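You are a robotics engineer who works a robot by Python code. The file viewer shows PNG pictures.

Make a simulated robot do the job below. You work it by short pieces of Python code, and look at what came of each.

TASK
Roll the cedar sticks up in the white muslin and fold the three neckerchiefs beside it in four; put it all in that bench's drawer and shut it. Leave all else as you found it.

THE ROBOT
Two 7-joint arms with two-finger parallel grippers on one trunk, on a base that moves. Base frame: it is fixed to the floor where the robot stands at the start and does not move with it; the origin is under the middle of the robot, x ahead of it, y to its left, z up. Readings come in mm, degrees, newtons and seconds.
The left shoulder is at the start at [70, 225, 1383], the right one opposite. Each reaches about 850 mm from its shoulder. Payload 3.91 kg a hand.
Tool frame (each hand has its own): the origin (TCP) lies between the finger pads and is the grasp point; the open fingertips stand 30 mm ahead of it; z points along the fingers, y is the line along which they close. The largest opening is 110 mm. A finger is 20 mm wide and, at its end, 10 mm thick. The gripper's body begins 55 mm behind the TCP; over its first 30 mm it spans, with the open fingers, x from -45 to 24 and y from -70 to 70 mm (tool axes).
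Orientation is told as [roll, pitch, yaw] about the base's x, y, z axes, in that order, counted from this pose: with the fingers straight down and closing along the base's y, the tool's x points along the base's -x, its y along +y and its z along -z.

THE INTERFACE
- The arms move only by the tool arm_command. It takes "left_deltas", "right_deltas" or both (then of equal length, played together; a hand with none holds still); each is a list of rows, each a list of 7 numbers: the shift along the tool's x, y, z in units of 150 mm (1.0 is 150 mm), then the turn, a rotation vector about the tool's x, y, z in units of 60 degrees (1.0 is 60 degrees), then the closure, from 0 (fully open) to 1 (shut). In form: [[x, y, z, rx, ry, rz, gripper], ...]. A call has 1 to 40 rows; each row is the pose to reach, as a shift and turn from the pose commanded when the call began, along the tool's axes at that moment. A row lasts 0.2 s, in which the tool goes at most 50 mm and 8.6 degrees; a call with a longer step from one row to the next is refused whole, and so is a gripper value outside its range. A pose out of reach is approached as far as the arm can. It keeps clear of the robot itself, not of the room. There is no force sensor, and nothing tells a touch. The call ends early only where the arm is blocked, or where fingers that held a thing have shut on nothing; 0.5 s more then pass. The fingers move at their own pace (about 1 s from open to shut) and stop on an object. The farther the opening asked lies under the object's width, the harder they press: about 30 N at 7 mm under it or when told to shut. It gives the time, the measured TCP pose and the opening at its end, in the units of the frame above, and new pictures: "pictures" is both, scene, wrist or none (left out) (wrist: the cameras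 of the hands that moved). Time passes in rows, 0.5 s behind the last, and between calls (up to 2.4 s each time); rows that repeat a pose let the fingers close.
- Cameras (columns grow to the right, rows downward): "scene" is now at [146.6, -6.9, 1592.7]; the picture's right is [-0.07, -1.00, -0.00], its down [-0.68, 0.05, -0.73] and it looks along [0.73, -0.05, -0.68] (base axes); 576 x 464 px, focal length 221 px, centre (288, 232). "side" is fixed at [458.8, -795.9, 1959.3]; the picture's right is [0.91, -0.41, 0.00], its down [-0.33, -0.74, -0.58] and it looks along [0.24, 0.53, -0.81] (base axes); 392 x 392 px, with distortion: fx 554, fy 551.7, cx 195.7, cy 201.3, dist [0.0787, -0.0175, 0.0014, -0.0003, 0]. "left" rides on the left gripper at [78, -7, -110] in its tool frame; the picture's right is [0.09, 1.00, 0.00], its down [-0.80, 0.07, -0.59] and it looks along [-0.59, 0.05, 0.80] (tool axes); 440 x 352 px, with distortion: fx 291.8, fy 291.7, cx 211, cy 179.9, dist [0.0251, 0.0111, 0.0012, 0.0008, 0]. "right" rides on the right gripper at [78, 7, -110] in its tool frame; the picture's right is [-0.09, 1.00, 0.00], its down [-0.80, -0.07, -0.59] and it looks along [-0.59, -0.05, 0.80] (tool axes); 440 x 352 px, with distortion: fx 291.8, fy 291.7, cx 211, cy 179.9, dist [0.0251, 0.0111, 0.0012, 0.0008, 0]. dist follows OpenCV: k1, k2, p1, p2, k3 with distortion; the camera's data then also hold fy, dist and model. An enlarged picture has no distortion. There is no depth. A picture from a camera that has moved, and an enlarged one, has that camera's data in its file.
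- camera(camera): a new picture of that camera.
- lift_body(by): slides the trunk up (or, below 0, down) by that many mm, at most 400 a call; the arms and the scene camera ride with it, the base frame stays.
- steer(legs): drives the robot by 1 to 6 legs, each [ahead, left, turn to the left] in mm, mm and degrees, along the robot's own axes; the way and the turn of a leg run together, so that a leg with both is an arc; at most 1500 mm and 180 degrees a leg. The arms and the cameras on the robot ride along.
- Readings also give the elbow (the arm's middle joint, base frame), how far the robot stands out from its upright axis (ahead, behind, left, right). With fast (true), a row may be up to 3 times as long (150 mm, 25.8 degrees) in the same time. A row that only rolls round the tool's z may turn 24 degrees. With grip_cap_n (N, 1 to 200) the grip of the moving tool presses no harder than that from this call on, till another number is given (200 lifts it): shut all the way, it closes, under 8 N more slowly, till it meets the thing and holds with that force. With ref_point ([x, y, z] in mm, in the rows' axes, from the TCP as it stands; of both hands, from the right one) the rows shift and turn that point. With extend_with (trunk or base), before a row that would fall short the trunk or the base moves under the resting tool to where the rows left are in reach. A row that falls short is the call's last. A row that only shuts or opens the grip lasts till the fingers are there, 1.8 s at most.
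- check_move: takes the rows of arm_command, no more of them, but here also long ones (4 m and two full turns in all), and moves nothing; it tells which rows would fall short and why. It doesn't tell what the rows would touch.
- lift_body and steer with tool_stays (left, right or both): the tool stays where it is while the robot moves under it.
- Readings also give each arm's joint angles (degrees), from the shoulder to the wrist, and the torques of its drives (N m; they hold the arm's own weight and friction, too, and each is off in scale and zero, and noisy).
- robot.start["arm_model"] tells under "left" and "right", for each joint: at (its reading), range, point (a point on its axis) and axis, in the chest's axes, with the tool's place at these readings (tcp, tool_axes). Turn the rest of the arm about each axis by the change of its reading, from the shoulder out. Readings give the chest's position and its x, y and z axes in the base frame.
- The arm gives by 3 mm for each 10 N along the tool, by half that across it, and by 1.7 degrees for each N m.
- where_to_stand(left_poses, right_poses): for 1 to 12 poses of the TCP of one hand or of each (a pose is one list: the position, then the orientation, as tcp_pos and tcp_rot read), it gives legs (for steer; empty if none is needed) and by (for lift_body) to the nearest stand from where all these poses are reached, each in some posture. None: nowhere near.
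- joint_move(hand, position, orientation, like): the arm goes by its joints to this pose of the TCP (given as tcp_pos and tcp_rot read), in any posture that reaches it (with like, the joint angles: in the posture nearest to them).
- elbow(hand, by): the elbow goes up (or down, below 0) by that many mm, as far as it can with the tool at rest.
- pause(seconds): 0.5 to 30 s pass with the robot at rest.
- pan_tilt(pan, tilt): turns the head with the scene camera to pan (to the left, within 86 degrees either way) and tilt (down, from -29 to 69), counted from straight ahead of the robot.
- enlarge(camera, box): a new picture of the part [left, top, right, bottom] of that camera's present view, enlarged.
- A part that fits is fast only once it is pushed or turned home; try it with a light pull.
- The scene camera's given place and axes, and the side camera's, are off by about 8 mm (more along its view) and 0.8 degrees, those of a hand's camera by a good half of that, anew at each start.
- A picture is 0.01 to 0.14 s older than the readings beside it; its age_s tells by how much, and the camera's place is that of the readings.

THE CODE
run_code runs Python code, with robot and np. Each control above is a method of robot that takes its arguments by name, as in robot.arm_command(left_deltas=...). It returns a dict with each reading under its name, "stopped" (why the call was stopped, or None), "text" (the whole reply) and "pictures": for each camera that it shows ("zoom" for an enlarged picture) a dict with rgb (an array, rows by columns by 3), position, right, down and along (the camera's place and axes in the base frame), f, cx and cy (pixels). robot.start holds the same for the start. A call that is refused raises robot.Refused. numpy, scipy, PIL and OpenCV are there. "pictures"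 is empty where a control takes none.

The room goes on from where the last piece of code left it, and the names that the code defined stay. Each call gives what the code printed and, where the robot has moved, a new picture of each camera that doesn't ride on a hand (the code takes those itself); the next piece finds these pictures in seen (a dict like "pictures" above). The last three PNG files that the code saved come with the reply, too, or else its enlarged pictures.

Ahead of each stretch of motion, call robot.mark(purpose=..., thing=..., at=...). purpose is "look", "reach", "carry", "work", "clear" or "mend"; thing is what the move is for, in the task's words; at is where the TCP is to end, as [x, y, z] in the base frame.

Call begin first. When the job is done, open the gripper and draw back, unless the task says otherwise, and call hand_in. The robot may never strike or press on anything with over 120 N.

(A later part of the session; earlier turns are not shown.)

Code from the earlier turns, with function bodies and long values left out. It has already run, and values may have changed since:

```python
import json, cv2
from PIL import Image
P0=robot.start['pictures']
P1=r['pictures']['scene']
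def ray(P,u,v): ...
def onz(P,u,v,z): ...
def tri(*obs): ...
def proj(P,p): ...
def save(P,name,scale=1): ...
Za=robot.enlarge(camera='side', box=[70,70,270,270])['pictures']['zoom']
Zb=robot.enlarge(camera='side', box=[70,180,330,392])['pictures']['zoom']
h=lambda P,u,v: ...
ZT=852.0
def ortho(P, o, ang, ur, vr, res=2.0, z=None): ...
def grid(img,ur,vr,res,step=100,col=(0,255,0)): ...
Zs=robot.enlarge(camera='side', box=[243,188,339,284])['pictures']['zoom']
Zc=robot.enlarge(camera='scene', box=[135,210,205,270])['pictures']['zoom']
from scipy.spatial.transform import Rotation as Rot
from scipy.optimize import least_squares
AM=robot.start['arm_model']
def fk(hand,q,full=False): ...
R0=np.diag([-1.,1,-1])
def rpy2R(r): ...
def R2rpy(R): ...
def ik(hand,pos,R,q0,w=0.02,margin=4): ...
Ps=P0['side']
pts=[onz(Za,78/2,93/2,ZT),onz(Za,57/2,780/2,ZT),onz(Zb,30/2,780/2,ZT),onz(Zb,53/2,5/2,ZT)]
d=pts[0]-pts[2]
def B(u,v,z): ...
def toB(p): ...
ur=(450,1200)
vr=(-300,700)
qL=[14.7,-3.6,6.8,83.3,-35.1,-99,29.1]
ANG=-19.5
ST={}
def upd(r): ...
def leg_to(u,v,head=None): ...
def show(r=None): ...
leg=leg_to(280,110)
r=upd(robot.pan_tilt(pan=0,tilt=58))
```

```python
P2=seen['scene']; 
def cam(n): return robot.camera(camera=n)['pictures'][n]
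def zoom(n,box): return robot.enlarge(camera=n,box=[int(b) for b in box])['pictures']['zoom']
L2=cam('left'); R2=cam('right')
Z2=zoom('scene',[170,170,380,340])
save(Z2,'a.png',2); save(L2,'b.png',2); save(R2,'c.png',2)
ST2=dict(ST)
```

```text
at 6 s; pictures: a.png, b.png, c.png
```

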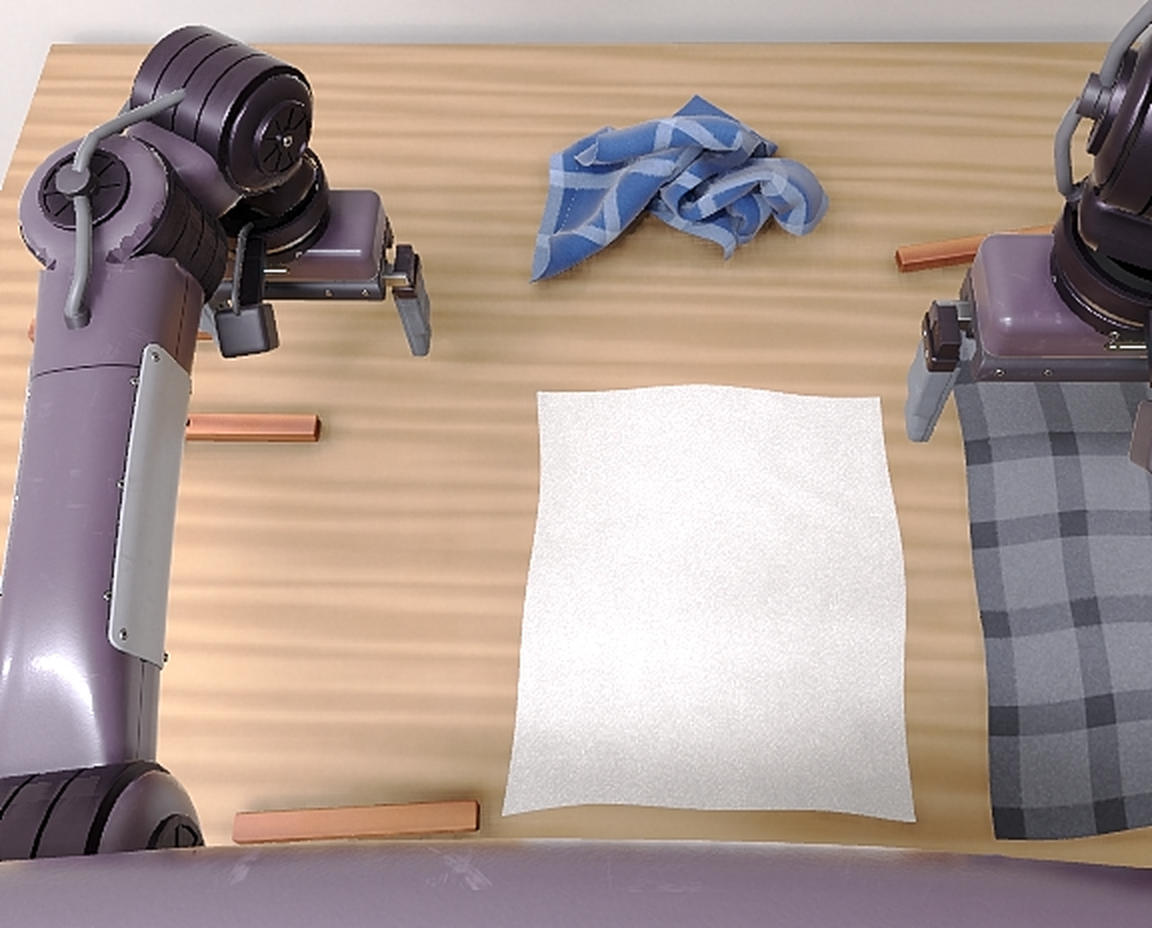

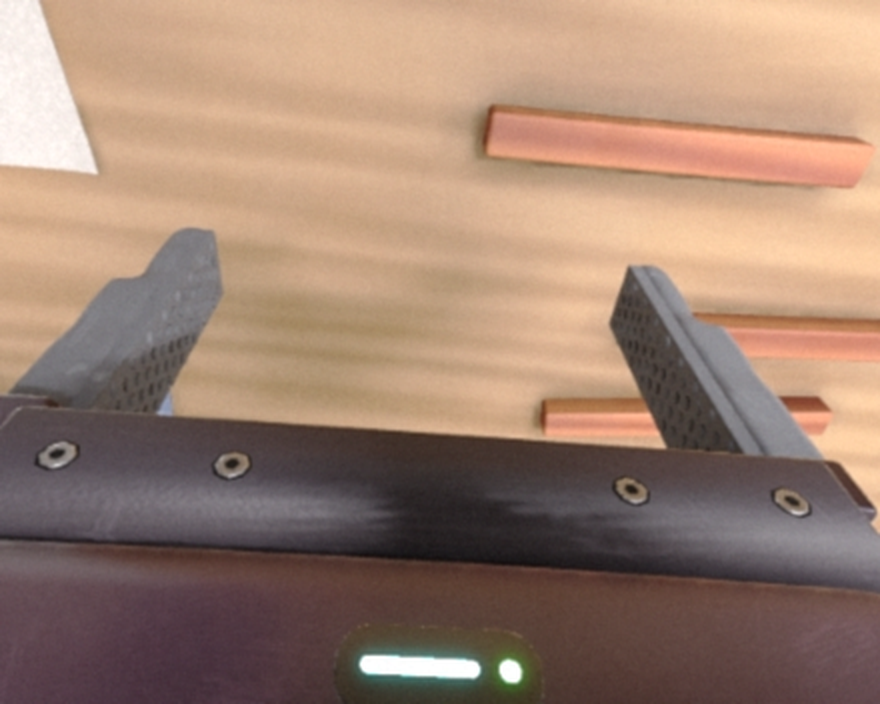

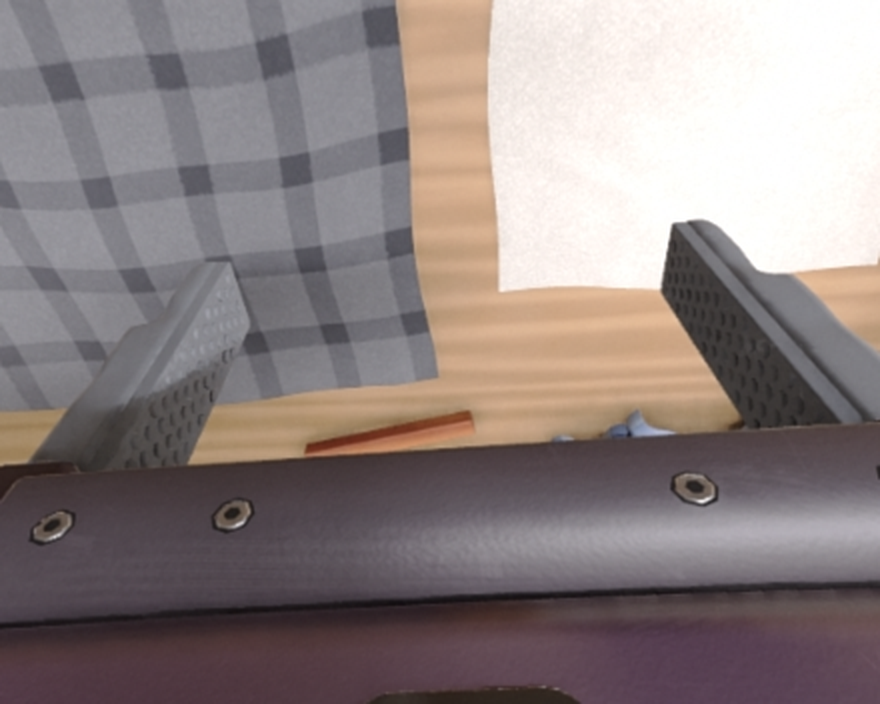

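```python
def sub(P,cx,cy,s,W=576,H=464):
    Q=dict(P); Q['f']=P['f']*s; Q['cx']=W/2+(P['cx']-cx)*s; Q['cy']=H/2+(P['cy']-cy)*s; return Q
Zc1=sub(P1,150,300,576/260); Z0=sub(P0['scene'],290,260,464/220)
CAL={k:np.zeros(6) for k in('scene','side','left','right')}
def fix(P,n,c=None):
    c=CAL[n] if c is None else c
    M=np.c_[P['right'],P['down'],P['along']]; Q=dict(P)
    Q['position']=np.array(P['position'])+M@c[:3]
    M2=M@Rot.from_rotvec(np.radians(c[3:6])).as_matrix()
    Q['right'],Q['down'],Q['along']=M2.T; return Q
OBS=[]
def ob(name,P,n,u,v,s=2,sig=1.0): OBS.append((name,P,n,u/s,v/s,sig))
for nm,u,v in [('MNL',124,550),('MFL',564,529)]: ob(nm,Za,'side',u,v)
for nm,u,v in [('MFR',463,453),('MNR',85,473),('GNL',72,533),('GFL',566,505),('MNL',94,206),('MFL',435,189)]: ob(nm,Zb,'side',u,v)
ob('BFL',Ps,'side',312,81,1); ob('A',Zs,'side',930,497,2.5,2); ob('c',Zs,'side',55,97,2.5,2)
for nm,u,v in [('MNL',644,653),('MFL',596,363),('MNR',956,495),('GNL',1015,479),('BFL',63,299),('c',570,294)]: ob(nm,Zc1,'scene',u,v)
for nm,u,v in [('MNL',259,320),('MFL',299,208),('MNR',394,356),('GNL',421,369),('BFL',184,95)]: ob(nm,Z0,'scene',u,v,1)
for nm,u,v in [('MNL',502,815),('MFL',537,392),('MFR',880,397),('MNR',916,822),('GNL',995,838),('BFL',52,44),('A',697,95),('c',531,283)]: ob(nm,Z2,'scene',u,v)
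ob('MFL',L2,'left',98,174); ob('MFR',R2,'right',499,291); ob('GFL',R2,'right',438,377); ob('MNR',P0['right'],'right',417,238); ob('GNL',P0['right'],'right',348,208)
ob('s2',L2,'left',492,105); ob('s2',Z2,'scene',317,428); ob('s2',Za,'side',483,343)
def toolpt(st,hnd,p): return np.array(st[hnd+'_tcp_pos'])+rpy2R(st[hnd+'_tcp_rot'])@np.array(p,float)
FIX=[(L2,'left',toolpt(ST2,'left',p),u/2,v/2) for p,u,v in [((9,-55,30),213,231),((-9,-55,30),222,290),((9,55,30),628,267),((-9,55,30),610,322)]]
FIX+=[(R2,'right',toolpt(ST2,'right',p),u/2,v/2) for p,u,v in [((9,-55,30),230,263),((-9,-55,30),250,322),((9,55,30),674,224),((-9,55,30),661,288)]]
FIX+=[(Z2,'scene',toolpt(ST2,'left',(9,-59,30)),421/2,355/2),(Z2,'scene',toolpt(ST2,'right',(9,59,30)),917/2,441/2)]
for P,n,p,u,v in FIX: print(n,proj(P,p)[0]*2,u*2,v*2)
def BA():
    names=sorted({o[0] for o in OBS}); cams=list(CAL)
    x0=np.r_[np.zeros(24),852.,np.concatenate([onz(*[(o[1],o[3],o[4]) for o in OBS if o[0]==nm][0],855) for nm in names])]
    def f(x):
        c={k:x[6*i:6*i+6] for i,k in enumerate(cams)}; L={nm:x[25+3*i:28+3*i] for i,nm in enumerate(names)}; e=[]
        for nm,P,n,u,v,s in OBS: e+=list((proj(fix(P,n,c[n]),L[nm])[0]-[u,v])/s)
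        for P,n,p,u,v in FIX: e+=list((proj(fix(P,n,c[n]),p)[0]-[u,v])/1.5)
        for k in cams:
            g=1 if k in('scene','side') else .55
            e+=list(c[k]/(g*np.array([5,5,8,.5,.5,.5])))
        for nm in names:
            if nm[0].isupper(): e.append((L[nm][2]-x[24]-(0 if nm[0]=='B' else 1))/1.0)
        return np.array(e)
    s=least_squares(f,x0,loss='soft_l1')
    for i,k in enumerate(cams): CAL[k]=s.x[6*i:6*i+6]; print(k,np.round(CAL[k],2).tolist())
    print('table z',s.x[24]); e=f(s.x)
    print([(o[0],o[2],np.round(e[2*i:2*i+2],1).tolist()) for i,o in enumerate(OBS) if np.abs(e[2*i:2*i+2]).max()>1.2])
    print(e[2*len(OBS):2*len(OBS)+2*len(FIX)])
    LM={nm:toB(s.x[25+3*i:28+3*i]) for i,nm in enumerate(names)}
    for k in LM: print(k,LM[k])
    return LM
LM=BA()
```

```text
left [213.7 237.2] 213.0 231.0
left [221.8 297.3] 222.0 290.0
left [629.7 270.4] 628.0 267.0
left [610.7 326.4] 610.0 322.0
right [216.1 268.6] 230.0 263.0
right [234.8 324.7] 250.0 322.0
right [632.3 234.6] 674.0 224.0
right [623.9 295. ] 661.0 288.0
scene [421.3 384.5] 421.0 355.0
scene [928.9 470. ] 917.0 441.0
scene [5.65, 6.21, -5.02, -0.82, -0.39, -0.29]
side [0.39, 1.81, -4.55, 0.02, -0.02, -0.4]
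left [0.25, 1.38, -0.16, -0.03, -0.03, -0.02]
right [-5.78, 0.6, 8.4, 0.08, -0.35, 0.08]
table z 821.1003977964464
[('GNL', 'scene', [-1.2, -0.2]), ('s2', 'scene', [0.2, 2.4])]
[ 0.1  0.2 -0.2  0.7  0.3 -0.6 -0.  -0.2  0.4 -0.2  0.  -0.1 -0.4  0.2  0.1  0.4  0.4  0.3  1.9 -0.2]
A [1088.1   80.   822.3]
BFL [1140.9  629.   821. ]
GFL [877.1 -94.3 822. ]
GNL [517.3 -89.8 821.9]
MFL [808.5 194.7 822. ]
MFR [806.6 -47.6 822.1]
MNL [526.2 197.6 822. ]
MNR [525.9 -44.  822.5]
c [893.6 203.3 833.2]
s2 [765.8 339.6 839.3]
at 6 s; pictures: none, as the robot has not moved
```

```python
for z in (820,835,852):
    zt=z+15
    a=[toB(onz(fix(L2,'left'),u/2,v/2,zt)) for u,v in [(492,105),(874,147),(489,152),(856,187)]]
    b=[toB(onz(fix(Za,'side'),u/2,v/2,zt)) for u,v in [(483,343),(469,194),(505,342),(491,193)]]
    print(z,np.array(a).round(1).tolist(),np.linalg.norm(a[0]-a[1]),'|',np.array(b).round(1).tolist(),np.linalg.norm(b[0]-b[1]))
    print(' muslin width R2', np.linalg.norm(onz(fix(R2,'right'),499/2,291/2,z)-onz(fix(R2,'right'),438/2,377/2,z)), np.linalg.norm(onz(fix(Zb,'side'),463/2,453/2,z)-onz(fix(Zb,'side'),566/2,505/2,z)))
print(toB(tri((fix(Z0,'scene'),259,320),(fix(Z2,'scene'),251,407.5))[0]), toB(tri((Z0,259,320),(Z2,251,407.5))[0]))
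save(zoom('left',[220,20,440,230]),'a.png',2)
save(zoom('side',[170,80,270,180]),'b.png',2)
```

```text
820 [[766.5, 340.2, 835.0], [769.0, 475.9, 835.0], [782.1, 341.8, 835.0], [783.1, 477.6, 835.0]] 135.79048920961617 | [[766.5, 342.4, 835.0], [766.5, 481.1, 835.0], [781.4, 342.2, 835.0], [782.2, 481.0, 835.0]] 138.69842480046097
 muslin width R2 84.45640960882902 85.36361781673365
835 [[763.2, 338.1, 850.0], [765.5, 464.3, 850.0], [777.7, 339.6, 850.0], [778.6, 465.9, 850.0]] 126.22527674861762 | [[765.6, 329.8, 850.0], [765.5, 466.7, 850.0], [780.3, 329.7, 850.0], [781.1, 466.6, 850.0]] 136.85232052873985
 muslin width R2 80.8085477552855 84.24233518452174
852 [[759.5, 335.8, 867.0], [761.6, 451.2, 867.0], [772.8, 337.1, 867.0], [773.6, 452.6, 867.0]] 115.38470262615246 | [[764.6, 315.6, 867.0], [764.5, 450.4, 867.0], [779.1, 315.4, 867.0], [779.8, 450.2, 867.0]] 134.760069020789
 muslin width R2 76.67430432126943 82.97154820134809
[526.9 197.4 819.1] [544.  201.  829.7]
at 6 s; pictures: a.png, b.png
```

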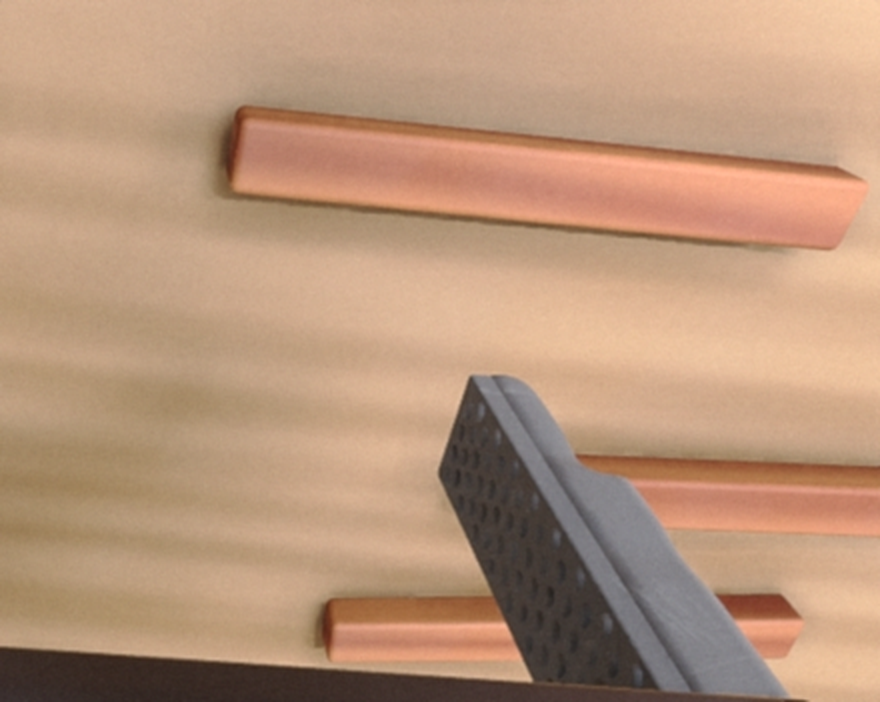

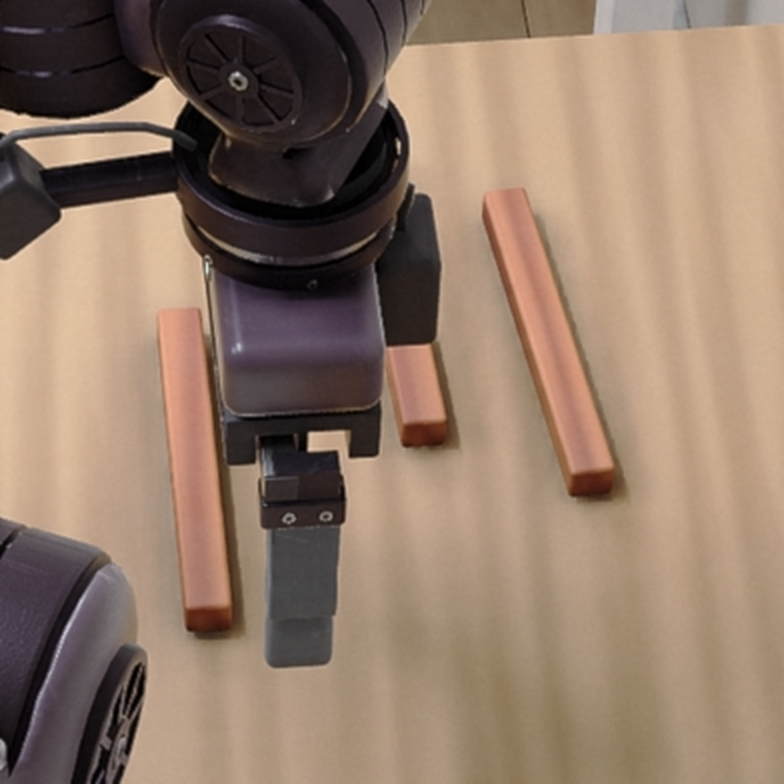

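```python
Zf=zoom('side',[170,80,270,180]); ZL=zoom('left',[220,20,440,230])
FIX.append((Zf,'side',toolpt(ST2,'left',(0,-62,30)),298/2,666/2))
OBS[:]=[o for o in OBS if o[0]!='s2']
ob('s2a',ZL,'left',243,113); ob('s2a',Zf,'side',186,608); ob('s2b',ZL,'left',866,181); ob('s2b',Zf,'side',159,310)
ob('s2c',ZL,'left',232,190); ob('s2c',Zf,'side',230,606)
ob('s4a',ZL,'left',331,658); ob('s4a',Zf,'side',612,470)
LM=BA()
ZT=820.
def T(P,n,u,v,z,s=2): return toB(onz(fix(P,n),u/s,v/s,z))
def stick(P,n,a,b,z=835):
    p,q=T(P,n,*a,z),T(P,n,*b,z); d=p-q
    if d[1]<0:d=-d
    return (p+q)/2, round(float(np.degrees(np.arctan2(-d[0],d[1]))),1), round(float(np.linalg.norm(d)),1)
print('S1',stick(Za,'side',(111,357),(120,524)),stick(Z2,'scene',(235,828),(477,812)))
print('S2',stick(Za,'side',(480,194),(494,343)),stick(Zf,'side',(179,309),(208,607)))
print('S3',stick(Za,'side',(573,111),(602,250)))
print('S4',stick(Za,'side',(643,134),(686,275)),stick(Zf,'side',(504,189),(591,471)))
print('S5',stick(Zb,'side',(621,464),(685,641)))
```

```text
scene [5.46, 5.06, -4.16, -0.89, -0.35, -0.28]
side [1.01, -0.62, -3.41, -0.13, -0.01, -0.39]
left [0.07, 1.49, -0.84, -0.04, 0.06, 0.08]
right [-5.47, 0.57, 8.38, 0.06, -0.46, 0.07]
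table z 819.9359160468985
[('GNL', 'scene', [-1.4, -0.1])]
[ 0.2  0.3 -0.1  0.7 -0.2 -0.8 -0.4 -0.4  0.4 -0.2  0.1 -0.1 -0.4  0.2  0.1  0.4  0.1  0.5  1.9  0.1  0.4 -1.4]
A [1088.9   79.4  821.1]
BFL [1141.7  628.1  819.8]
GFL [878.  -94.7 820.8]
GNL [518.  -90.3 820.8]
MFL [809.1 194.1 820.8]
MFR [807.4 -48.  821. ]
MNL [527.1 197.2 820.8]
MNR [526.6 -44.4 821.4]
c [894.5 202.7 831.9]
s2a [767.6 341.1 834.3]
s2b [767.3 472.5 840.7]
s2c [783.2 341.2 834.2]
s4a [919.6 393.8 832.7]
S1 (array([522.1, 276.8, 835. ]), 3.9, 138.3) (array([520.9, 279.7, 835. ]), 4.3, 138.5)
S2 (array([774.9, 408.8, 835. ]), -0.1, 138.1) (array([775.2, 409.4, 835. ]), -0.0, 138.2)
S3 (array([852.7, 487.4, 835. ]), 2.9, 138.0)
S4 (array([904.8, 460.2, 835. ]), 5.8, 138.6) (array([904.7, 460.9, 835. ]), 6.0, 138.7)
S5 (array([ 932.5, -139.5,  835. ]), 9.6, 137.4)
at 6 s; pictures: 021_zoom.png, 022_zoom.png
```

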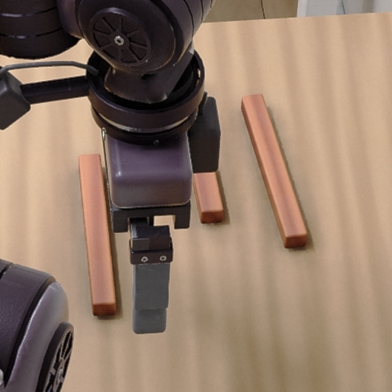

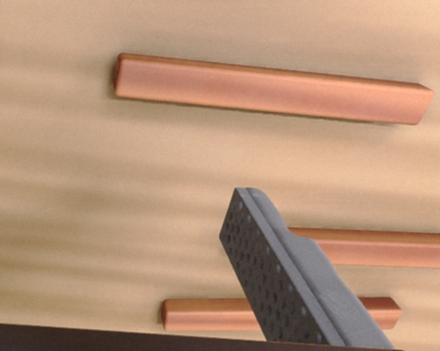

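```python
from scipy.interpolate import PchipInterpolator, CubicHermiteSpline
RB=Rot.from_euler('z',ANG,degrees=True).as_matrix()
def E2R(a,b,yaw): return Rot.from_euler('XYZ',[a,b,yaw],degrees=True).as_matrix()@R0   # bench frame
def R2E(R): return Rot.from_matrix(R@R0.T).as_euler('XYZ',degrees=True)
def meas(hnd): return np.r_[toB(ST[hnd+'_tcp_pos']),R2E(RB.T@rpy2R(ST[hnd+'_tcp_rot']))]
CMD={}
def sync(hands=('left','right')):
    for hnd in hands:
        g=CMD[hnd][6] if hnd in CMD else 110.
        CMD[hnd]=np.r_[meas(hnd),g]
def K(n,u=None,v=None,z=None,a=None,b=None,yaw=None,g=None): return (n,[u,v,z,a,b,yaw,g])
def path(hnd,keys):
    t=[0]; X=[CMD[hnd].copy()]
    for n,x in keys:
        t.append(t[-1]+n); X.append(np.array([X[-1][i] if x[i] is None else x[i] for i in range(7)],float))
    t=np.array(t,float); X=np.array(X)
    d=PchipInterpolator(t,X).derivative()(t); d[0]=0; d[-1]=0
    return CubicHermiteSpline(t,X,d)(np.arange(1,int(t[-1])+1))
def rows_of(hnd,X):
    c=CMD[hnd]; Rc=E2R(*c[3:6]); out=[]
    for x in X:
        sh=Rc.T@(x[:3]-c[:3]); rv=Rot.from_matrix(Rc.T@E2R(*x[3:6])).as_rotvec()
        out.append([*(sh/150),*(np.degrees(rv)/60),float(np.clip(1-x[6]/110,0,1))])
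    return [[float(y) for y in r] for r in out]
def steps(hnd,X):
    Y=np.vstack([CMD[hnd],X]); dp=np.linalg.norm(np.diff(Y[:,:3],axis=0),axis=1)
    da=[np.degrees(Rot.from_matrix(E2R(*Y[i,3:6]).T@E2R(*Y[i+1,3:6])).magnitude()) for i in range(len(X))]
    return round(dp.max(),1),round(max(da),1)
def go(L=None,R=None,dry=False,pics='wrist',**kw):
    Xs={h:(k if isinstance(k,np.ndarray) else path(h,k)) for h,k in(('left',L),('right',R)) if k is not None}
    N=max(len(x) for x in Xs.values())
    for h in Xs: Xs[h]=np.vstack([Xs[h]]+[Xs[h][-1:]]*(N-len(Xs[h])))
    args={h+'_deltas':rows_of(h,x) for h,x in Xs.items()}
    if dry:
        print(N,'rows',{h:steps(h,x) for h,x in Xs.items()}); print(robot.check_move(**args)['text']); return
    if pics: kw['pictures']=pics
    r=upd(robot.arm_command(**args,**kw))
    for h in Xs: CMD[h]=Xs[h][-1].copy()
    if r['stopped']:
        print('STOPPED',r['stopped']); sync(list(Xs))
    for h in Xs: print(h,'at',meas(h),'err',meas(h)-CMD[h][:6],'open',r[h+'_opening'],'q',np.round(r[h+'_joint angles']).astype(int))
    return r
def mark(purpose,thing,u,v,z): robot.mark(purpose=purpose,thing=thing,at=[round(float(x),1) for x in B(u,v,z)])
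mark('reach','the cedar sticks',775,409,905)
r=upd(robot.lift_body(by=-75,tool_stays='left')); show(r); sync()
kL=[K(17,775,409,905,0,0,-90,45)]
kR=[K(20,932,-139.5,915,0,0,99.6,45)]
go(kL,kR,dry=True)
```

```text
left [796.8 318.7 936.6] [0.1 0.1 0.4] open 109.9 q [  15.   -4.    7.   84.  -35. -100.   29.] elb [ 445.  322. 1095.]
right [ 678.9  -82.  1056.1] [0.1 0.1 0.3] open 109.9 q [  96.   51. -109.  119.  -76.   -4.  156.] elb [ 556. -332. 1393.]
t 7.2 base [277.1 112. ] -19.4 chest z 1379.1 stopped None
20 rows {'left': (np.float64(8.7), np.float64(8.0)), 'right': (np.float64(22.1), np.float64(7.4))}
left hand would fall short: row 4, 5, 6, 7, 8, 9, 10, 11, 12, 13, 14, 15, 16, 17, 18, 19, 20 (row 4: the arm would meet the robot's body; short by 5.0 mm and 5.0 degrees; another posture of the arm reaches the last pose; with extend_with the robot looks for a place from which the rows are in reach)
at 7 s; pictures: scene, side
```

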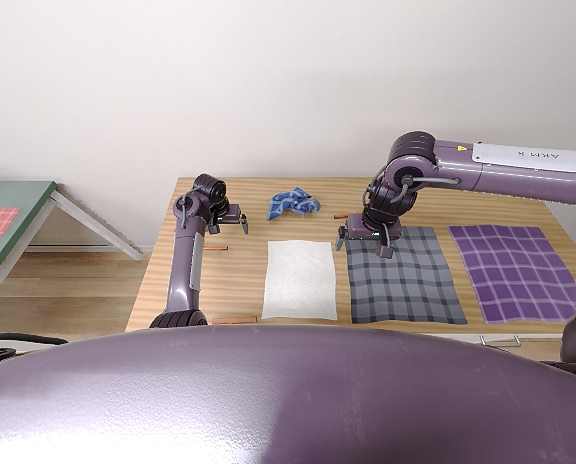

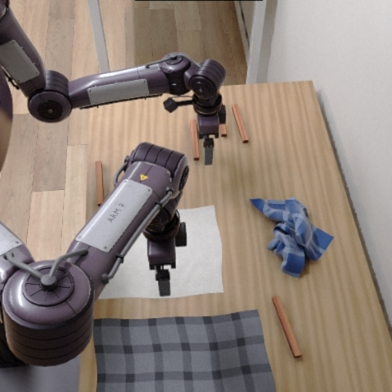

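```python
print(r['text'])
for k in ([K(17,775,409,905,0,0,90,45)],[K(5,790,350,905,0,-8,-5,80),K(16,775,409,905,0,0,-90,45)],[K(6,790,350,920,0,-20,-10,80),K(8,785,390,915,0,-15,-60,60),K(8,775,409,905,0,0,-90,45)]):
    go(k,None,dry=True)
```

```text
time: 7.2
left_tcp_pos: [857.5, 34.4, 936.6]
left_tcp_rot: [0.1, 0.1, -19.1]
left_opening: 109.9
left_joint angles: [14.9, -4.0, 7.1, 83.9, -35.3, -99.8, 29.0]
left_joint torques: [9.25, 0.69, -0.22, 8.26, 0.13, -0.09, 0.0]
left_elbow: [527.0, 155.0, 1095.0]
left hand out of reach, approached as far as the arm can: row 1
right_tcp_pos: [612.6, -303.9, 1056.1]
right_tcp_rot: [0.1, 0.1, -19.2]
right_opening: 109.9
right_joint angles: [95.8, 51.2, -108.6, 118.7, -75.7, -3.6, 156.4]
right_joint torques: [8.67, 0.05, 5.57, 0.58, -0.01, 0.14, 0.0]
right_elbow: [413.0, -498.0, 1393.0]
trunk travel left (down, up): [-872.0, 68.0]
robot x, y, heading: [298.6, 13.1, -19.4]
stands out: [570.0, 260.0, 290.0, 520.0]
chest position: [306.7, 11.5, 1379.1]
chest axes: [[0.9445, -0.3285, -0.0038], [0.3285, 0.9445, 0.0006], [0.0033, -0.0018, 1.0]]
head pan, tilt: [0.0, 57.9]
17 rows {'left': (np.float64(8.7), np.float64(7.9))}
every row is in reach
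21 rows {'left': (np.float64(12.5), np.float64(7.6))}
every row is in reach
22 rows {'left': (np.float64(8.0), np.float64(7.6))}
every row is in reach
at 7 s; pictures: scene, side
```

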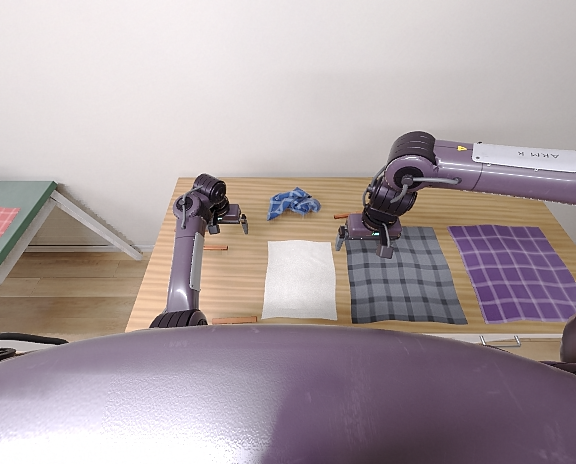

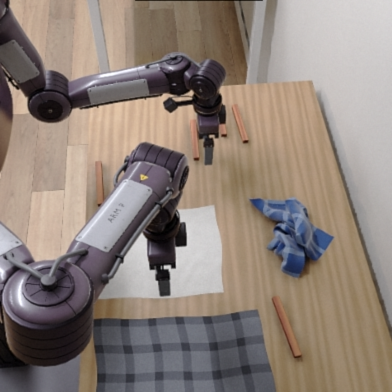

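```python
kL=[K(4,792,340,915,0,-8,-5,90),K(16,775,409,900,0,0,-90,42)]
kR=[K(20,932,-139.5,905,0,0,99.6,42)]
go(kL,kR+[K(5,z=858)],dry=True)
go(kL,kR,dry=True)
mark('reach','the cedar sticks',775,409,900)
r=go(kL,kR); show(r)
Lp=r['pictures']['left']; Rp=r['pictures']['right']
def overlay(P,n,pts,name,s=2,lines=False):
    im=cv2.resize(P['rgb'],None,fx=s,fy=s,interpolation=cv2.INTER_CUBIC)
    for p in pts:
        x,y=proj(fix(P,n),B(*p))[0]*s
        if abs(x)<1e4 and abs(y)<1e4: cv2.drawMarker(im,(int(round(x)),int(round(y))),(0,255,0),cv2.MARKER_CROSS,10,1)
    Image.fromarray(im).save(name)
def scorners(u,v,a,z=834.5):
    a=np.radians(a); e=np.array([-np.sin(a),np.cos(a)]); n=np.array([np.cos(a),np.sin(a)])
    return [(*(np.array([u,v])+i*69*e+j*7.6*n),z) for i in(-1,1) for j in(-1,1)]
overlay(Lp,'left',scorners(775,409,0)+scorners(852.7,487.4,2.9)+scorners(904.8,460.5,5.9),'a.png'); overlay(Rp,'right',scorners(932.5,-139.5,9.6),'b.png')
```

```text
25 rows {'left': (np.float64(10.3), np.float64(7.6)), 'right': (np.float64(21.6), np.float64(7.4))}
right hand would fall short: row 20, 21, 22, 23, 24, 25 (row 20: joint 3 at its end (1 is at the shoulder); short by 9.0 mm and 1.0 degrees; the last pose is in reach with the trunk moved by -150.0 mm; with extend_with the robot looks for a place from which the rows are in reach)
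20 rows {'left': (np.float64(10.3), np.float64(7.6)), 'right': (np.float64(22.4), np.float64(7.4))}
right hand would fall short: row 19, 20 (row 19: joint 3 at its end (1 is at the shoulder); short by 3.0 mm and 1.0 degrees; another posture of the arm reaches the last pose; with extend_with the robot looks for a place from which the rows are in reach)
left at [773.8 410.  900.1  -0.    0.1 -89.1] err [-1.2  1.   0.1 -0.   0.1  0.9] open 43.2 q [ 18   2  23  75 -72 -95 -40]
right at [ 930.  -137.1  906.2    0.1   -0.1   98.2] err [-2.   2.4  1.2  0.1 -0.1 -1.4] open 41.9 q [  73    3 -144   15  -48   44   30]
left [773.8 410.  900.1] [ -0.1   0.  -89.1] open 43.2 q [ 18.   2.  23.  75. -72. -95. -40.] elb [ 457.  358. 1097.]
right [ 930.  -137.1  906.2] [-0.1 -0.1 98.2] open 41.9 q [  73.    3. -144.   15.  -48.   44.   30.] elb [ 634. -114. 1276.]
t 12.1 base [277.1 112. ] -19.4 chest z 1376.7 stopped None
at 12 s; pictures: scene, side, a.png, b.png
```

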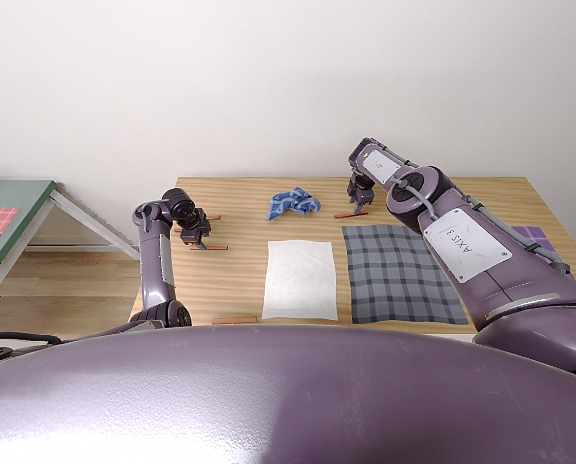

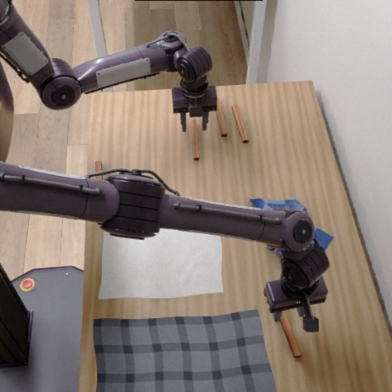

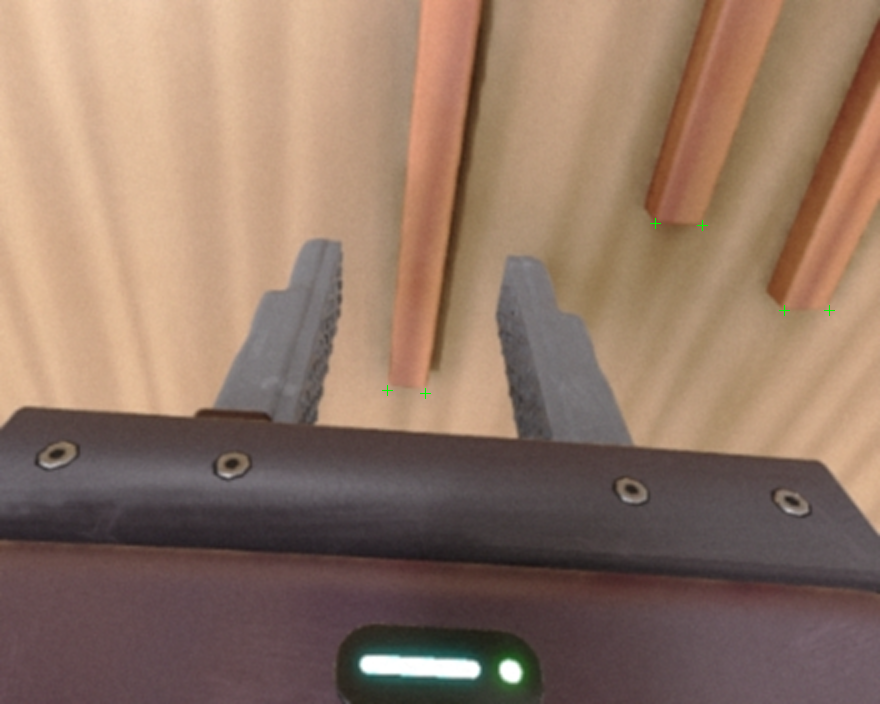

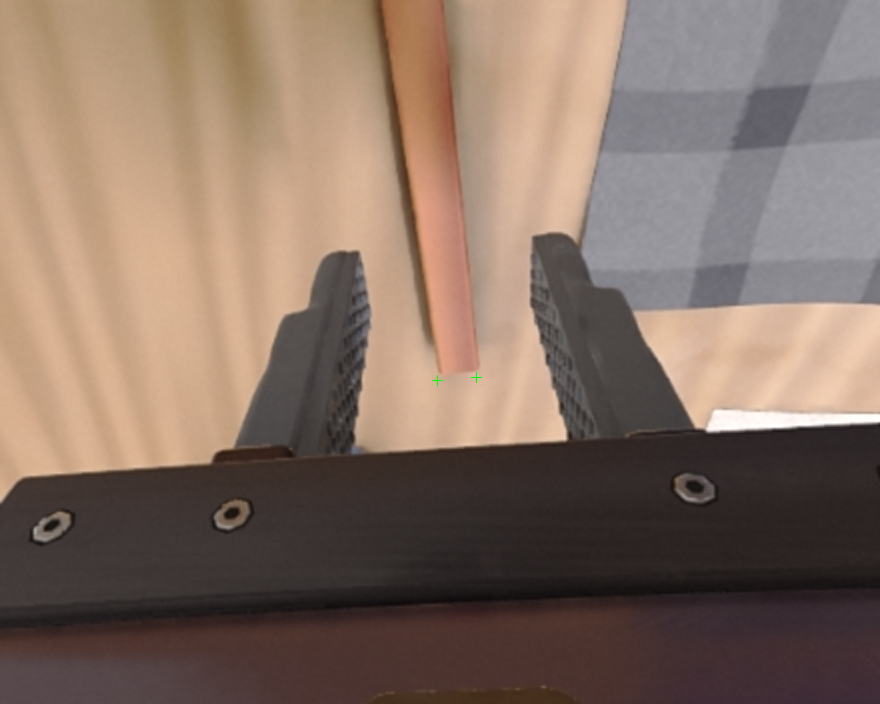

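```python
print(r['text'][-600:])
mark('reach','the cedar sticks',930,-137,906)
r=upd(robot.lift_body(by=-70,tool_stays='both')); show(r); sync()
print([l for l in r['text'].split('\n') if 'reach' in l])
go([K(5,775,409,857,0,0,-90),K(2,g=0),K(4,z=905),K(10,700,73,900),K(4,z=858)],[K(5,932.5,-139.5,857,0,0,99.6)],dry=True)
```

```text
ight_elbow: [560.0, -319.0, 1276.0]
right hand out of reach, approached as far as the arm can: row 19 (row 19: joint 3 at its end (1 is at the shoulder); short by 3.0 mm and 1.0 degrees)
left joints allow a turn about the tool's z of: [140.0, -50.0]
right joints allow a turn about the tool's z of: [140.0, -200.0]
trunk travel left (down, up): [-872.0, 68.0]
robot x, y, heading: [298.6, 13.1, -19.4]
stands out: [710.0, 260.0, 400.0, 360.0]
chest position: [308.4, 12.2, 1376.7]
chest axes: [[0.9445, -0.3284, -0.0047], [0.3284, 0.9445, -0.0002], [0.0046, -0.0013, 1.0]]
head pan, tilt: [0.0, 57.9]
left [774.5 408.5 901.9] [ -0.1   0.  -89.1] open 43.2 q [  22.  -10.   35.   84.  -71. -111.  -51.] elb [ 473.  300. 1052.]
right [ 929.5 -137.3  907.8] [-0.2 -0.1 98.2] open 41.9 q [  84.   12. -131.   32.  -59.   31.   23.] elb [ 646. -154. 1279.]
t 13.5 base [277.1 112. ] -19.4 chest z 1322.5 stopped None
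['left hand out of reach, approached as far as the arm can: row 1']
25 rows {'left': (np.float64(51.0), np.float64(0.3)), 'right': (np.float64(15.1), np.float64(0.4))}
every row is in reach
at 14 s; pictures: scene, side
```

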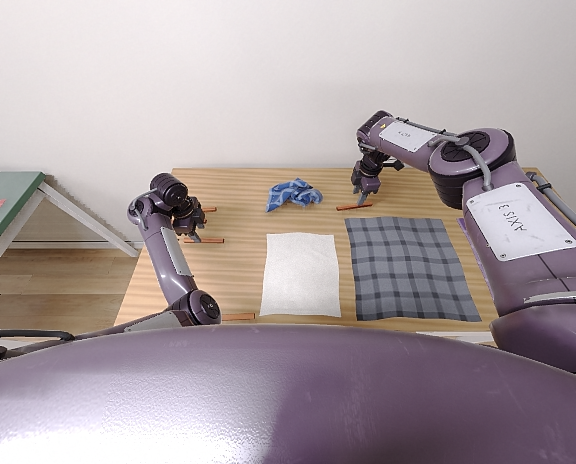

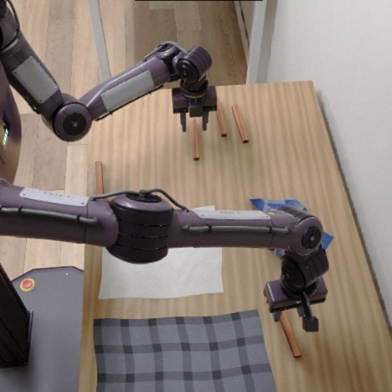

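```python
mark('reach','the cedar sticks',775,409,856)
r=go([K(5,775.5,409.5,856,0,0,-90,36),K(1),K(1,g=0)],[K(5,932,-140.5,856,0,0,99.6,36),K(1),K(1,g=0)])
Lp=r['pictures']['left']; Rp=r['pictures']['right']
save(np.hstack([Lp['rgb'],Rp['rgb']]),'a.png',1.5)
print(r['chest position'])
kL=[K(3,z=880),K(10,714,110,885),K(4,714,73,865),K(3,z=857.5)]
kR=[K(4,925,-140,890,0,0,98),K(14,720,-160,900,0,0,90)]
go(kL,kR,dry=True)
```

```text
left at [774.9 410.  854.6   0.2  -0.3 -90. ] err [-0.6  0.5 -1.4  0.2 -0.3  0. ] open 14.9 q [ 17   0  24  78 -68 -97 -46]
right at [ 929.9 -141.9  855.9    0.2   -0.1   99.3] err [-2.1 -1.4 -0.1  0.2 -0.1 -0.3] open 14.9 q [  74    4 -143   16  -49   43   27]
[308.1, 12.0, 1322.1]
20 rows {'left': (np.float64(42.8), np.float64(0.0)), 'right': (np.float64(21.4), np.float64(0.8))}
every row is in reach
at 16 s; pictures: scene, side, a.png
```

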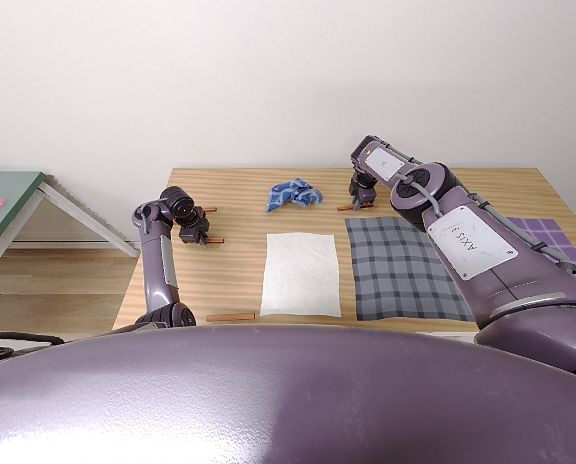

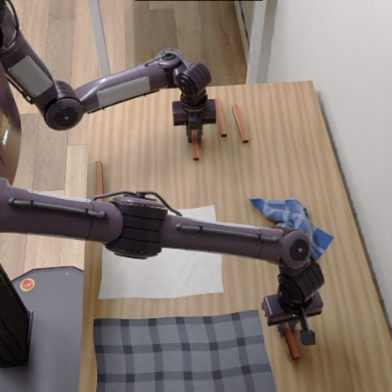

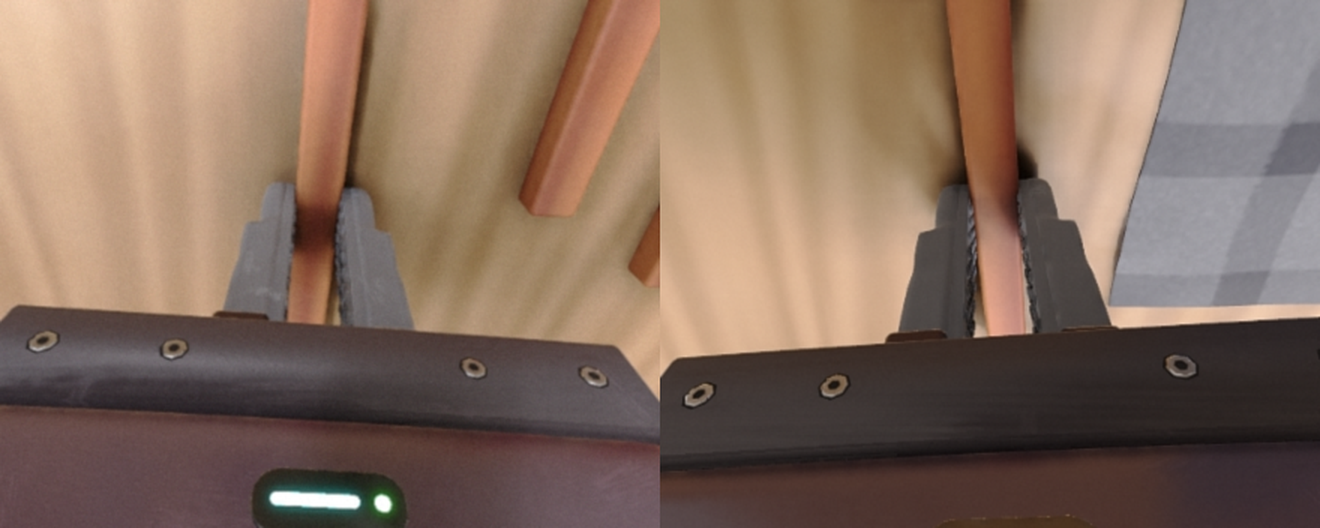

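```python
sync()
kL=[K(3,z=880),K(10,714,110,885,0,0,-90),K(4,714,73,865),K(3,z=856.3)]
kR=[K(4,925,-142,890,0,0,98),K(14,700,-150,895,0,0,90)]
mark('carry','the cedar sticks',714,73,856)
r=go(kL,kR)
Lp=r['pictures']['left']
overlay(Lp,'left',scorners(714,73,0,835.5),'a.png')
```

```text
left at [713.9  73.4 864.9  -0.1   0.4 -90. ] err [-0.1  0.4  8.6 -0.1  0.4  0. ] open 14.9 q [ 11  -8 -38  83  10 -97 -62]
right at [ 699.2 -148.9  896.7   -0.     0.1   90.3] err [-0.8  1.1  1.7 -0.   0.1  0.3] open 14.9 q [  89   54 -120  105  -60   -8   49]
at 22 s; pictures: scene, side, a.png
```

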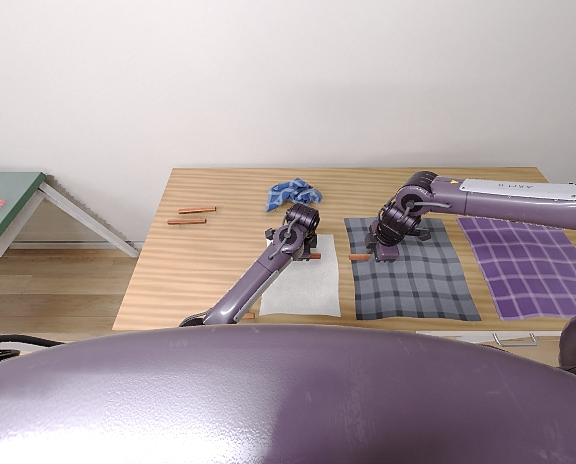

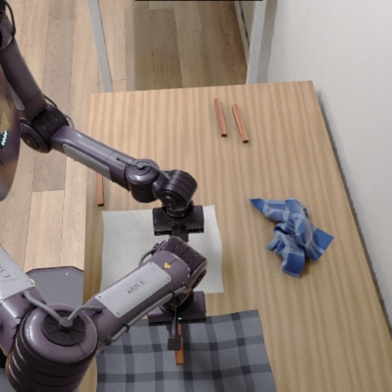

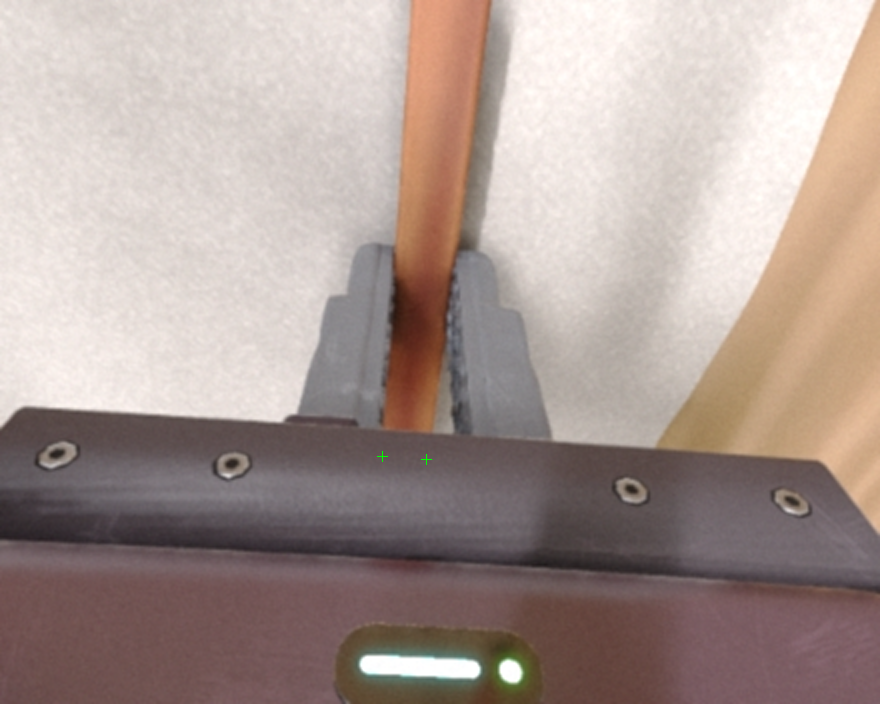

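```python
print(r['text'])
```

```text
time: 22.0
left_tcp_pos: [697.5, -169.1, 864.9]
left_tcp_rot: [-0.4, -0.1, -109.5]
left_opening: 14.9
left_joint angles: [11.2, -7.7, -38.0, 83.2, 10.4, -96.8, -62.0]
left_joint torques: [7.71, -4.09, 0.48, 8.61, 0.06, -0.09, 0.04]
left_elbow: [494.0, 130.0, 1035.0]
left hand out of reach, approached as far as the arm can: row 19 (row 19: the arm would meet the robot's body; short by 6.0 mm and 0.0 degrees)
right_tcp_pos: [609.4, -373.8, 896.7]
right_tcp_rot: [0.1, 0.0, 70.8]
right_opening: 14.9
right_joint angles: [88.6, 53.9, -119.9, 104.8, -60.0, -8.5, 48.9]
right_joint torques: [8.74, 0.1, 5.48, 0.85, -0.09, 0.11, 0.02]
right_elbow: [398.0, -503.0, 1307.0]
left joints allow a turn about the tool's z of: [10.0, -10.0]
right joints allow a turn about the tool's z of: [130.0, -230.0]
trunk travel left (down, up): [-817.0, 123.0]
robot x, y, heading: [298.6, 13.1, -19.4]
stands out: [490.0, 260.0, 280.0, 540.0]
chest position: [306.0, 10.5, 1321.3]
chest axes: [[0.9445, -0.3285, -0.0036], [0.3285, 0.9445, 0.0016], [0.0029, -0.0027, 1.0]]
head pan, tilt: [0.0, 57.9]
at 22 s; pictures: none, as the robot has not moved
```

```python
def chestT(st=None):
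    st=st or ST; return np.array(st['chest position']),np.array(st['chest axes']).T
def selfmotion(hand,q,sgn,n=200,ds=2.0):
    q=np.array(q,float); p0,R0_=fk(hand,q); out=[]; prev=None
    def err(q):
        p,a=fk(hand,q); return np.r_[p-p0,200*Rot.from_matrix(a@R0_.T).as_rotvec()]
    for i in range(n):
        J=np.array([(err(q+np.eye(7)[k]*.01)-err(q))/.01 for k in range(7)]).T
        nv=np.linalg.svd(J)[2][-1]
        if prev is None: nv*=np.sign(nv[1])*sgn
        elif nv@prev<0: nv=-nv
        prev=nv; q=q+ds*nv
        for _ in range(2): q=q-np.linalg.pinv(J)@err(q)
        out.append(q.copy())
    return out
for sgn in(1,-1):
    print(sgn)
    for q in selfmotion('left',ST['left_joint angles'],sgn)[::10]:
        print(np.round(q),np.round(fk('left',q,True)[2][3]))
```

```text
1
[ 11.  -8. -38.  83.  12. -97. -63.] [ 139.  173. -286.]
[ 13.  -8. -42.  82.  27. -97. -75.] [ 145.  173. -284.]
[ 15.  -8. -45.  79.  43. -97. -87.] [ 154.  169. -281.]
[ 17.  -9. -48.  76.  58. -98. -99.] [ 164.  162. -276.]
[  20.  -11.  -50.   72.   72.  -99. -112.] [ 176.  153. -269.]
[  23.  -13.  -51.   66.   86. -100. -124.] [ 188.  141. -261.]
[  26.  -16.  -52.   60.  100. -102. -137.] [ 201.  130. -250.]
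[  31.  -14.  -60.   55.  108. -112. -141.] [ 223.  137. -240.]
[  37.  -11.  -73.   53.  112. -125. -137.] [ 245.  152. -228.]
[  43.   -9.  -85.   51.  116. -138. -133.] [ 266.  160. -213.]
[  49.   -8.  -97.   48.  120. -151. -129.] [ 284.  162. -195.]
[  54.  -10. -110.   45.  124. -164. -124.] [ 299.  158. -176.]
[  59.  -12. -122.   42.  129. -177. -119.] [ 308.  148. -159.]
[  62.  -15. -135.   37.  134. -189. -113.] [ 311.  134. -145.]
[  64.  -19. -147.   32.  140. -200. -107.] [ 309.  118. -137.]
[  64.  -23. -159.   26.  146. -211.  -99.] [ 303.  104. -137.]
[  61.  -26. -170.   17.  151. -221.  -92.] [ 291.   92. -145.]
[  55.  -27. -177.    4.  152. -231.  -91.] [ 274.   89. -167.]
[  49.  -26. -177.   -9.  145. -235. -102.] [ 255.   92. -190.]
[  44.  -26. -173.  -18.  136. -235. -115.] [ 236.   90. -206.]
-1
[ 11.  -8. -38.  83.   9. -97. -61.] [ 138.  173. -286.]
[ 11.  -8. -34.  83.  -7. -97. -49.] [ 136.  171. -287.]
[ 11. -10. -30.  82. -22. -97. -37.] [ 137.  166. -285.]
[ 12. -11. -26.  80. -38. -97. -25.] [ 142.  159. -282.]
[ 13. -13. -22.  77. -53. -98. -13.] [ 151.  151. -278.]
[ 16. -15. -19.  73. -67. -99.  -1.] [ 162.  143. -272.]
[  19.  -17.  -16.   68.  -81. -100.   12.] [ 176.  135. -264.]
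[  22.  -18.  -13.   63.  -95. -101.   24.] [ 191.  127. -254.]
[  25.  -22.   -8.   56. -107. -107.   34.] [ 200.  112. -243.]
[  24.  -28.    5.   54. -111. -119.   31.] [ 191.   86. -234.]
[  25.  -34.   18.   52. -114. -132.   27.] [ 188.   62. -220.]
[  27.  -39.   32.   49. -118. -144.   23.] [ 189.   44. -204.]
[  31.  -43.   46.   47. -121. -156.   19.] [ 194.   30. -188.]
[  36.  -46.   61.   45. -125. -166.   15.] [ 202.   21. -172.]
[  41.  -48.   76.   42. -129. -177.   11.] [ 212.   17. -158.]
[  47.  -48.   91.   38. -133. -186.    6.] [ 223.   17. -147.]
[  52.  -47.  105.   34. -138. -196.    1.] [ 236.   21. -139.]
[  56.  -44.  118.   29. -143. -206.   -6.] [ 248.   30. -136.]
[  57.  -41.  130.   22. -149. -217.  -13.] [ 257.   42. -140.]
[  54.  -36.  137.   10. -153. -227.  -18.] [ 260.   59. -157.]
at 22 s; pictures: none, as the robot has not moved
```

```python
sync()
go([K(3,714,73,856.3,0,0,-90)],None,dry=True)
go([K(3,714,73,856.3,0,0,-90),K(1,g=24),K(1),K(5,714,90,905,0,0,-90),K(6,740,200,930,0,-20,-90)],None,dry=True)
def toChest(x,st=None):
    c,A=chestT(st); return A.T@(B(*x[:3])-c), A.T@RB@E2R(*x[3:6])
def fromChest(p,R,st=None):
    c,A=chestT(st); return np.r_[toB(c+A@p),R2E(RB.T@A@R)]
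qs,e,ea=ik('left',*toChest([740,200,930,0,-20,-90]),ST['left_joint angles']); print(qs,e,ea)
qe,e,ea=ik('left',*toChest([853,487,920,0,0,-87]),[80,40,-115,70,-60,0,30]); print(qe,e,ea)
for s in np.linspace(0,1,11):
    print(fromChest(*fk('left',qs+(qe-qs)*s)))
for x in ([853,487,890,0,0,-87],[853,487,857,0,0,-87],[905,460,857,0,0,-84]):
    q,e,ea=ik('left',*toChest(x),[35,5,5,55,-20,-88,-60]); print(x,q,e)
    for sg in (1,-1): print(np.round(selfmotion('left',q,sg,120)[::15]).astype(int))
```

```text
3 rows {'left': (np.float64(4.1), np.float64(0.2))}
every row is in reach
16 rows {'left': (np.float64(27.0), np.float64(4.8))}
every row is in reach
[  2.4  10.9 -31.6 110.    9.2 -89.3 -66.2] 0.0035076288469575627 0.0010861275272758318
[  85.8   39.6 -114.6   56.1  -65.2   12.1   22.5] 0.0036534353771186176 0.0016715388907428096
[740. 200. 930.   0. -20. -90.]
[780.  155.5 937.7  -2.9 -30.2 -98.6]
[ 805.6  116.3  937.3   -9.2  -36.9 -109.3]
[ 820.3   90.9  925.5  -16.5  -38.8 -120.5]
[ 829.1   86.7  903.5  -21.4  -36.6 -128.9]
[ 836.8  108.4  876.9  -22.1  -31.7 -132.5]
[ 845.8  156.3  853.9  -19.   -25.6 -131.2]
[ 855.3  226.5  842.9  -13.6  -19.1 -125.5]
[ 862.2  311.4  849.7   -7.7  -12.5 -116. ]
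[ 862.3  401.4  876.3   -2.7   -6.  -103.1]
[853. 487. 920.   0.  -0. -87.]
[853, 487, 890, 0, 0, -87] [ 30.7   9.4  19.7  61.5 -33.6 -94.1 -75.5] 0.003151855787192431
[[ 31  10  20  61 -35 -94 -74]
 [ 35  13  20  55 -56 -92 -55]
 [ 39  18  13  46 -73 -85 -36]
 [ 45  25  -4  40 -81 -69 -22]
 [ 50  30 -25  39 -82 -51 -13]
 [ 56  34 -47  40 -81 -34  -5]
 [ 64  37 -69  43 -77 -17   3]
 [ 72  38 -91  47 -72  -2  11]]
[[  30    9   20   62  -32  -94  -77]
 [  29    8   16   65   -9  -95  -96]
 [  29    8   11   64   13  -95 -114]
 [  32    7    7   61   36  -94 -133]
 [  36    6    6   54   57  -92 -153]
 [  43    3   12   45   74  -84 -172]
 [  50   -1   28   40   81  -68 -186]
 [  57   -5   48   39   82  -49 -195]]
[853, 487, 857, 0, 0, -87] [ 30.6  11.5  16.4  55.7 -33.1 -87.7 -74.2] 0.001798362831507435
[[  31   12   16   55  -34  -88  -73]
 [  35   16   13   48  -54  -83  -53]
 [  40   22    0   41  -68  -72  -36]
 [  46   27  -19   36  -74  -56  -23]
 [  53   31  -40   34  -75  -39  -14]
 [  59   33  -62   36  -74  -22   -5]
 [  66   35  -84   39  -70   -6    5]
 [  74   35 -105   43  -63    8   15]]
[[  30   11   16   56  -32  -88  -76]
 [  29    9   15   59  -10  -89  -95]
 [  29    7   13   59   13  -89 -115]
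 [  32    5   11   55   35  -88 -134]
 [  38    3   14   48   55  -83 -154]
 [  45    0   24   40   68  -71 -172]
 [  53   -3   42   35   74  -54 -185]
 [  60   -4   62   34   75  -36 -195]]
[905, 460, 857, 0, 0, -84] [ 42.8  11.8   7.1  37.5 -24.2 -80.8 -73.7] 0.006644051690494441
[[  43   12    7   37  -26  -81  -72]
 [  49   16   -1   28  -43  -73  -54]
 [  57   18  -16   15  -53  -61  -42]
 [  68   15  -28   -3  -52  -48  -43]
 [  74   11  -21  -18  -37  -49  -60]
 [  78   11   -9  -25  -18  -51  -79]
 [  79   12    3  -27    1  -52  -98]
 [  77   12   16  -24   21  -51 -116]]
[[  43   12    7   38  -23  -81  -75]
 [  41    8    9   41   -1  -83  -95]
 [  43    5   10   39   20  -81 -115]
 [  49    3   14   31   39  -76 -134]
 [  57    2   26   18   52  -64 -149]
 [  67    7   37    0   53  -49 -152]
 [  74   11   29  -16   39  -49 -135]
 [  77   12   16  -24   22  -51 -117]]
at 22 s; pictures: scene, side
```

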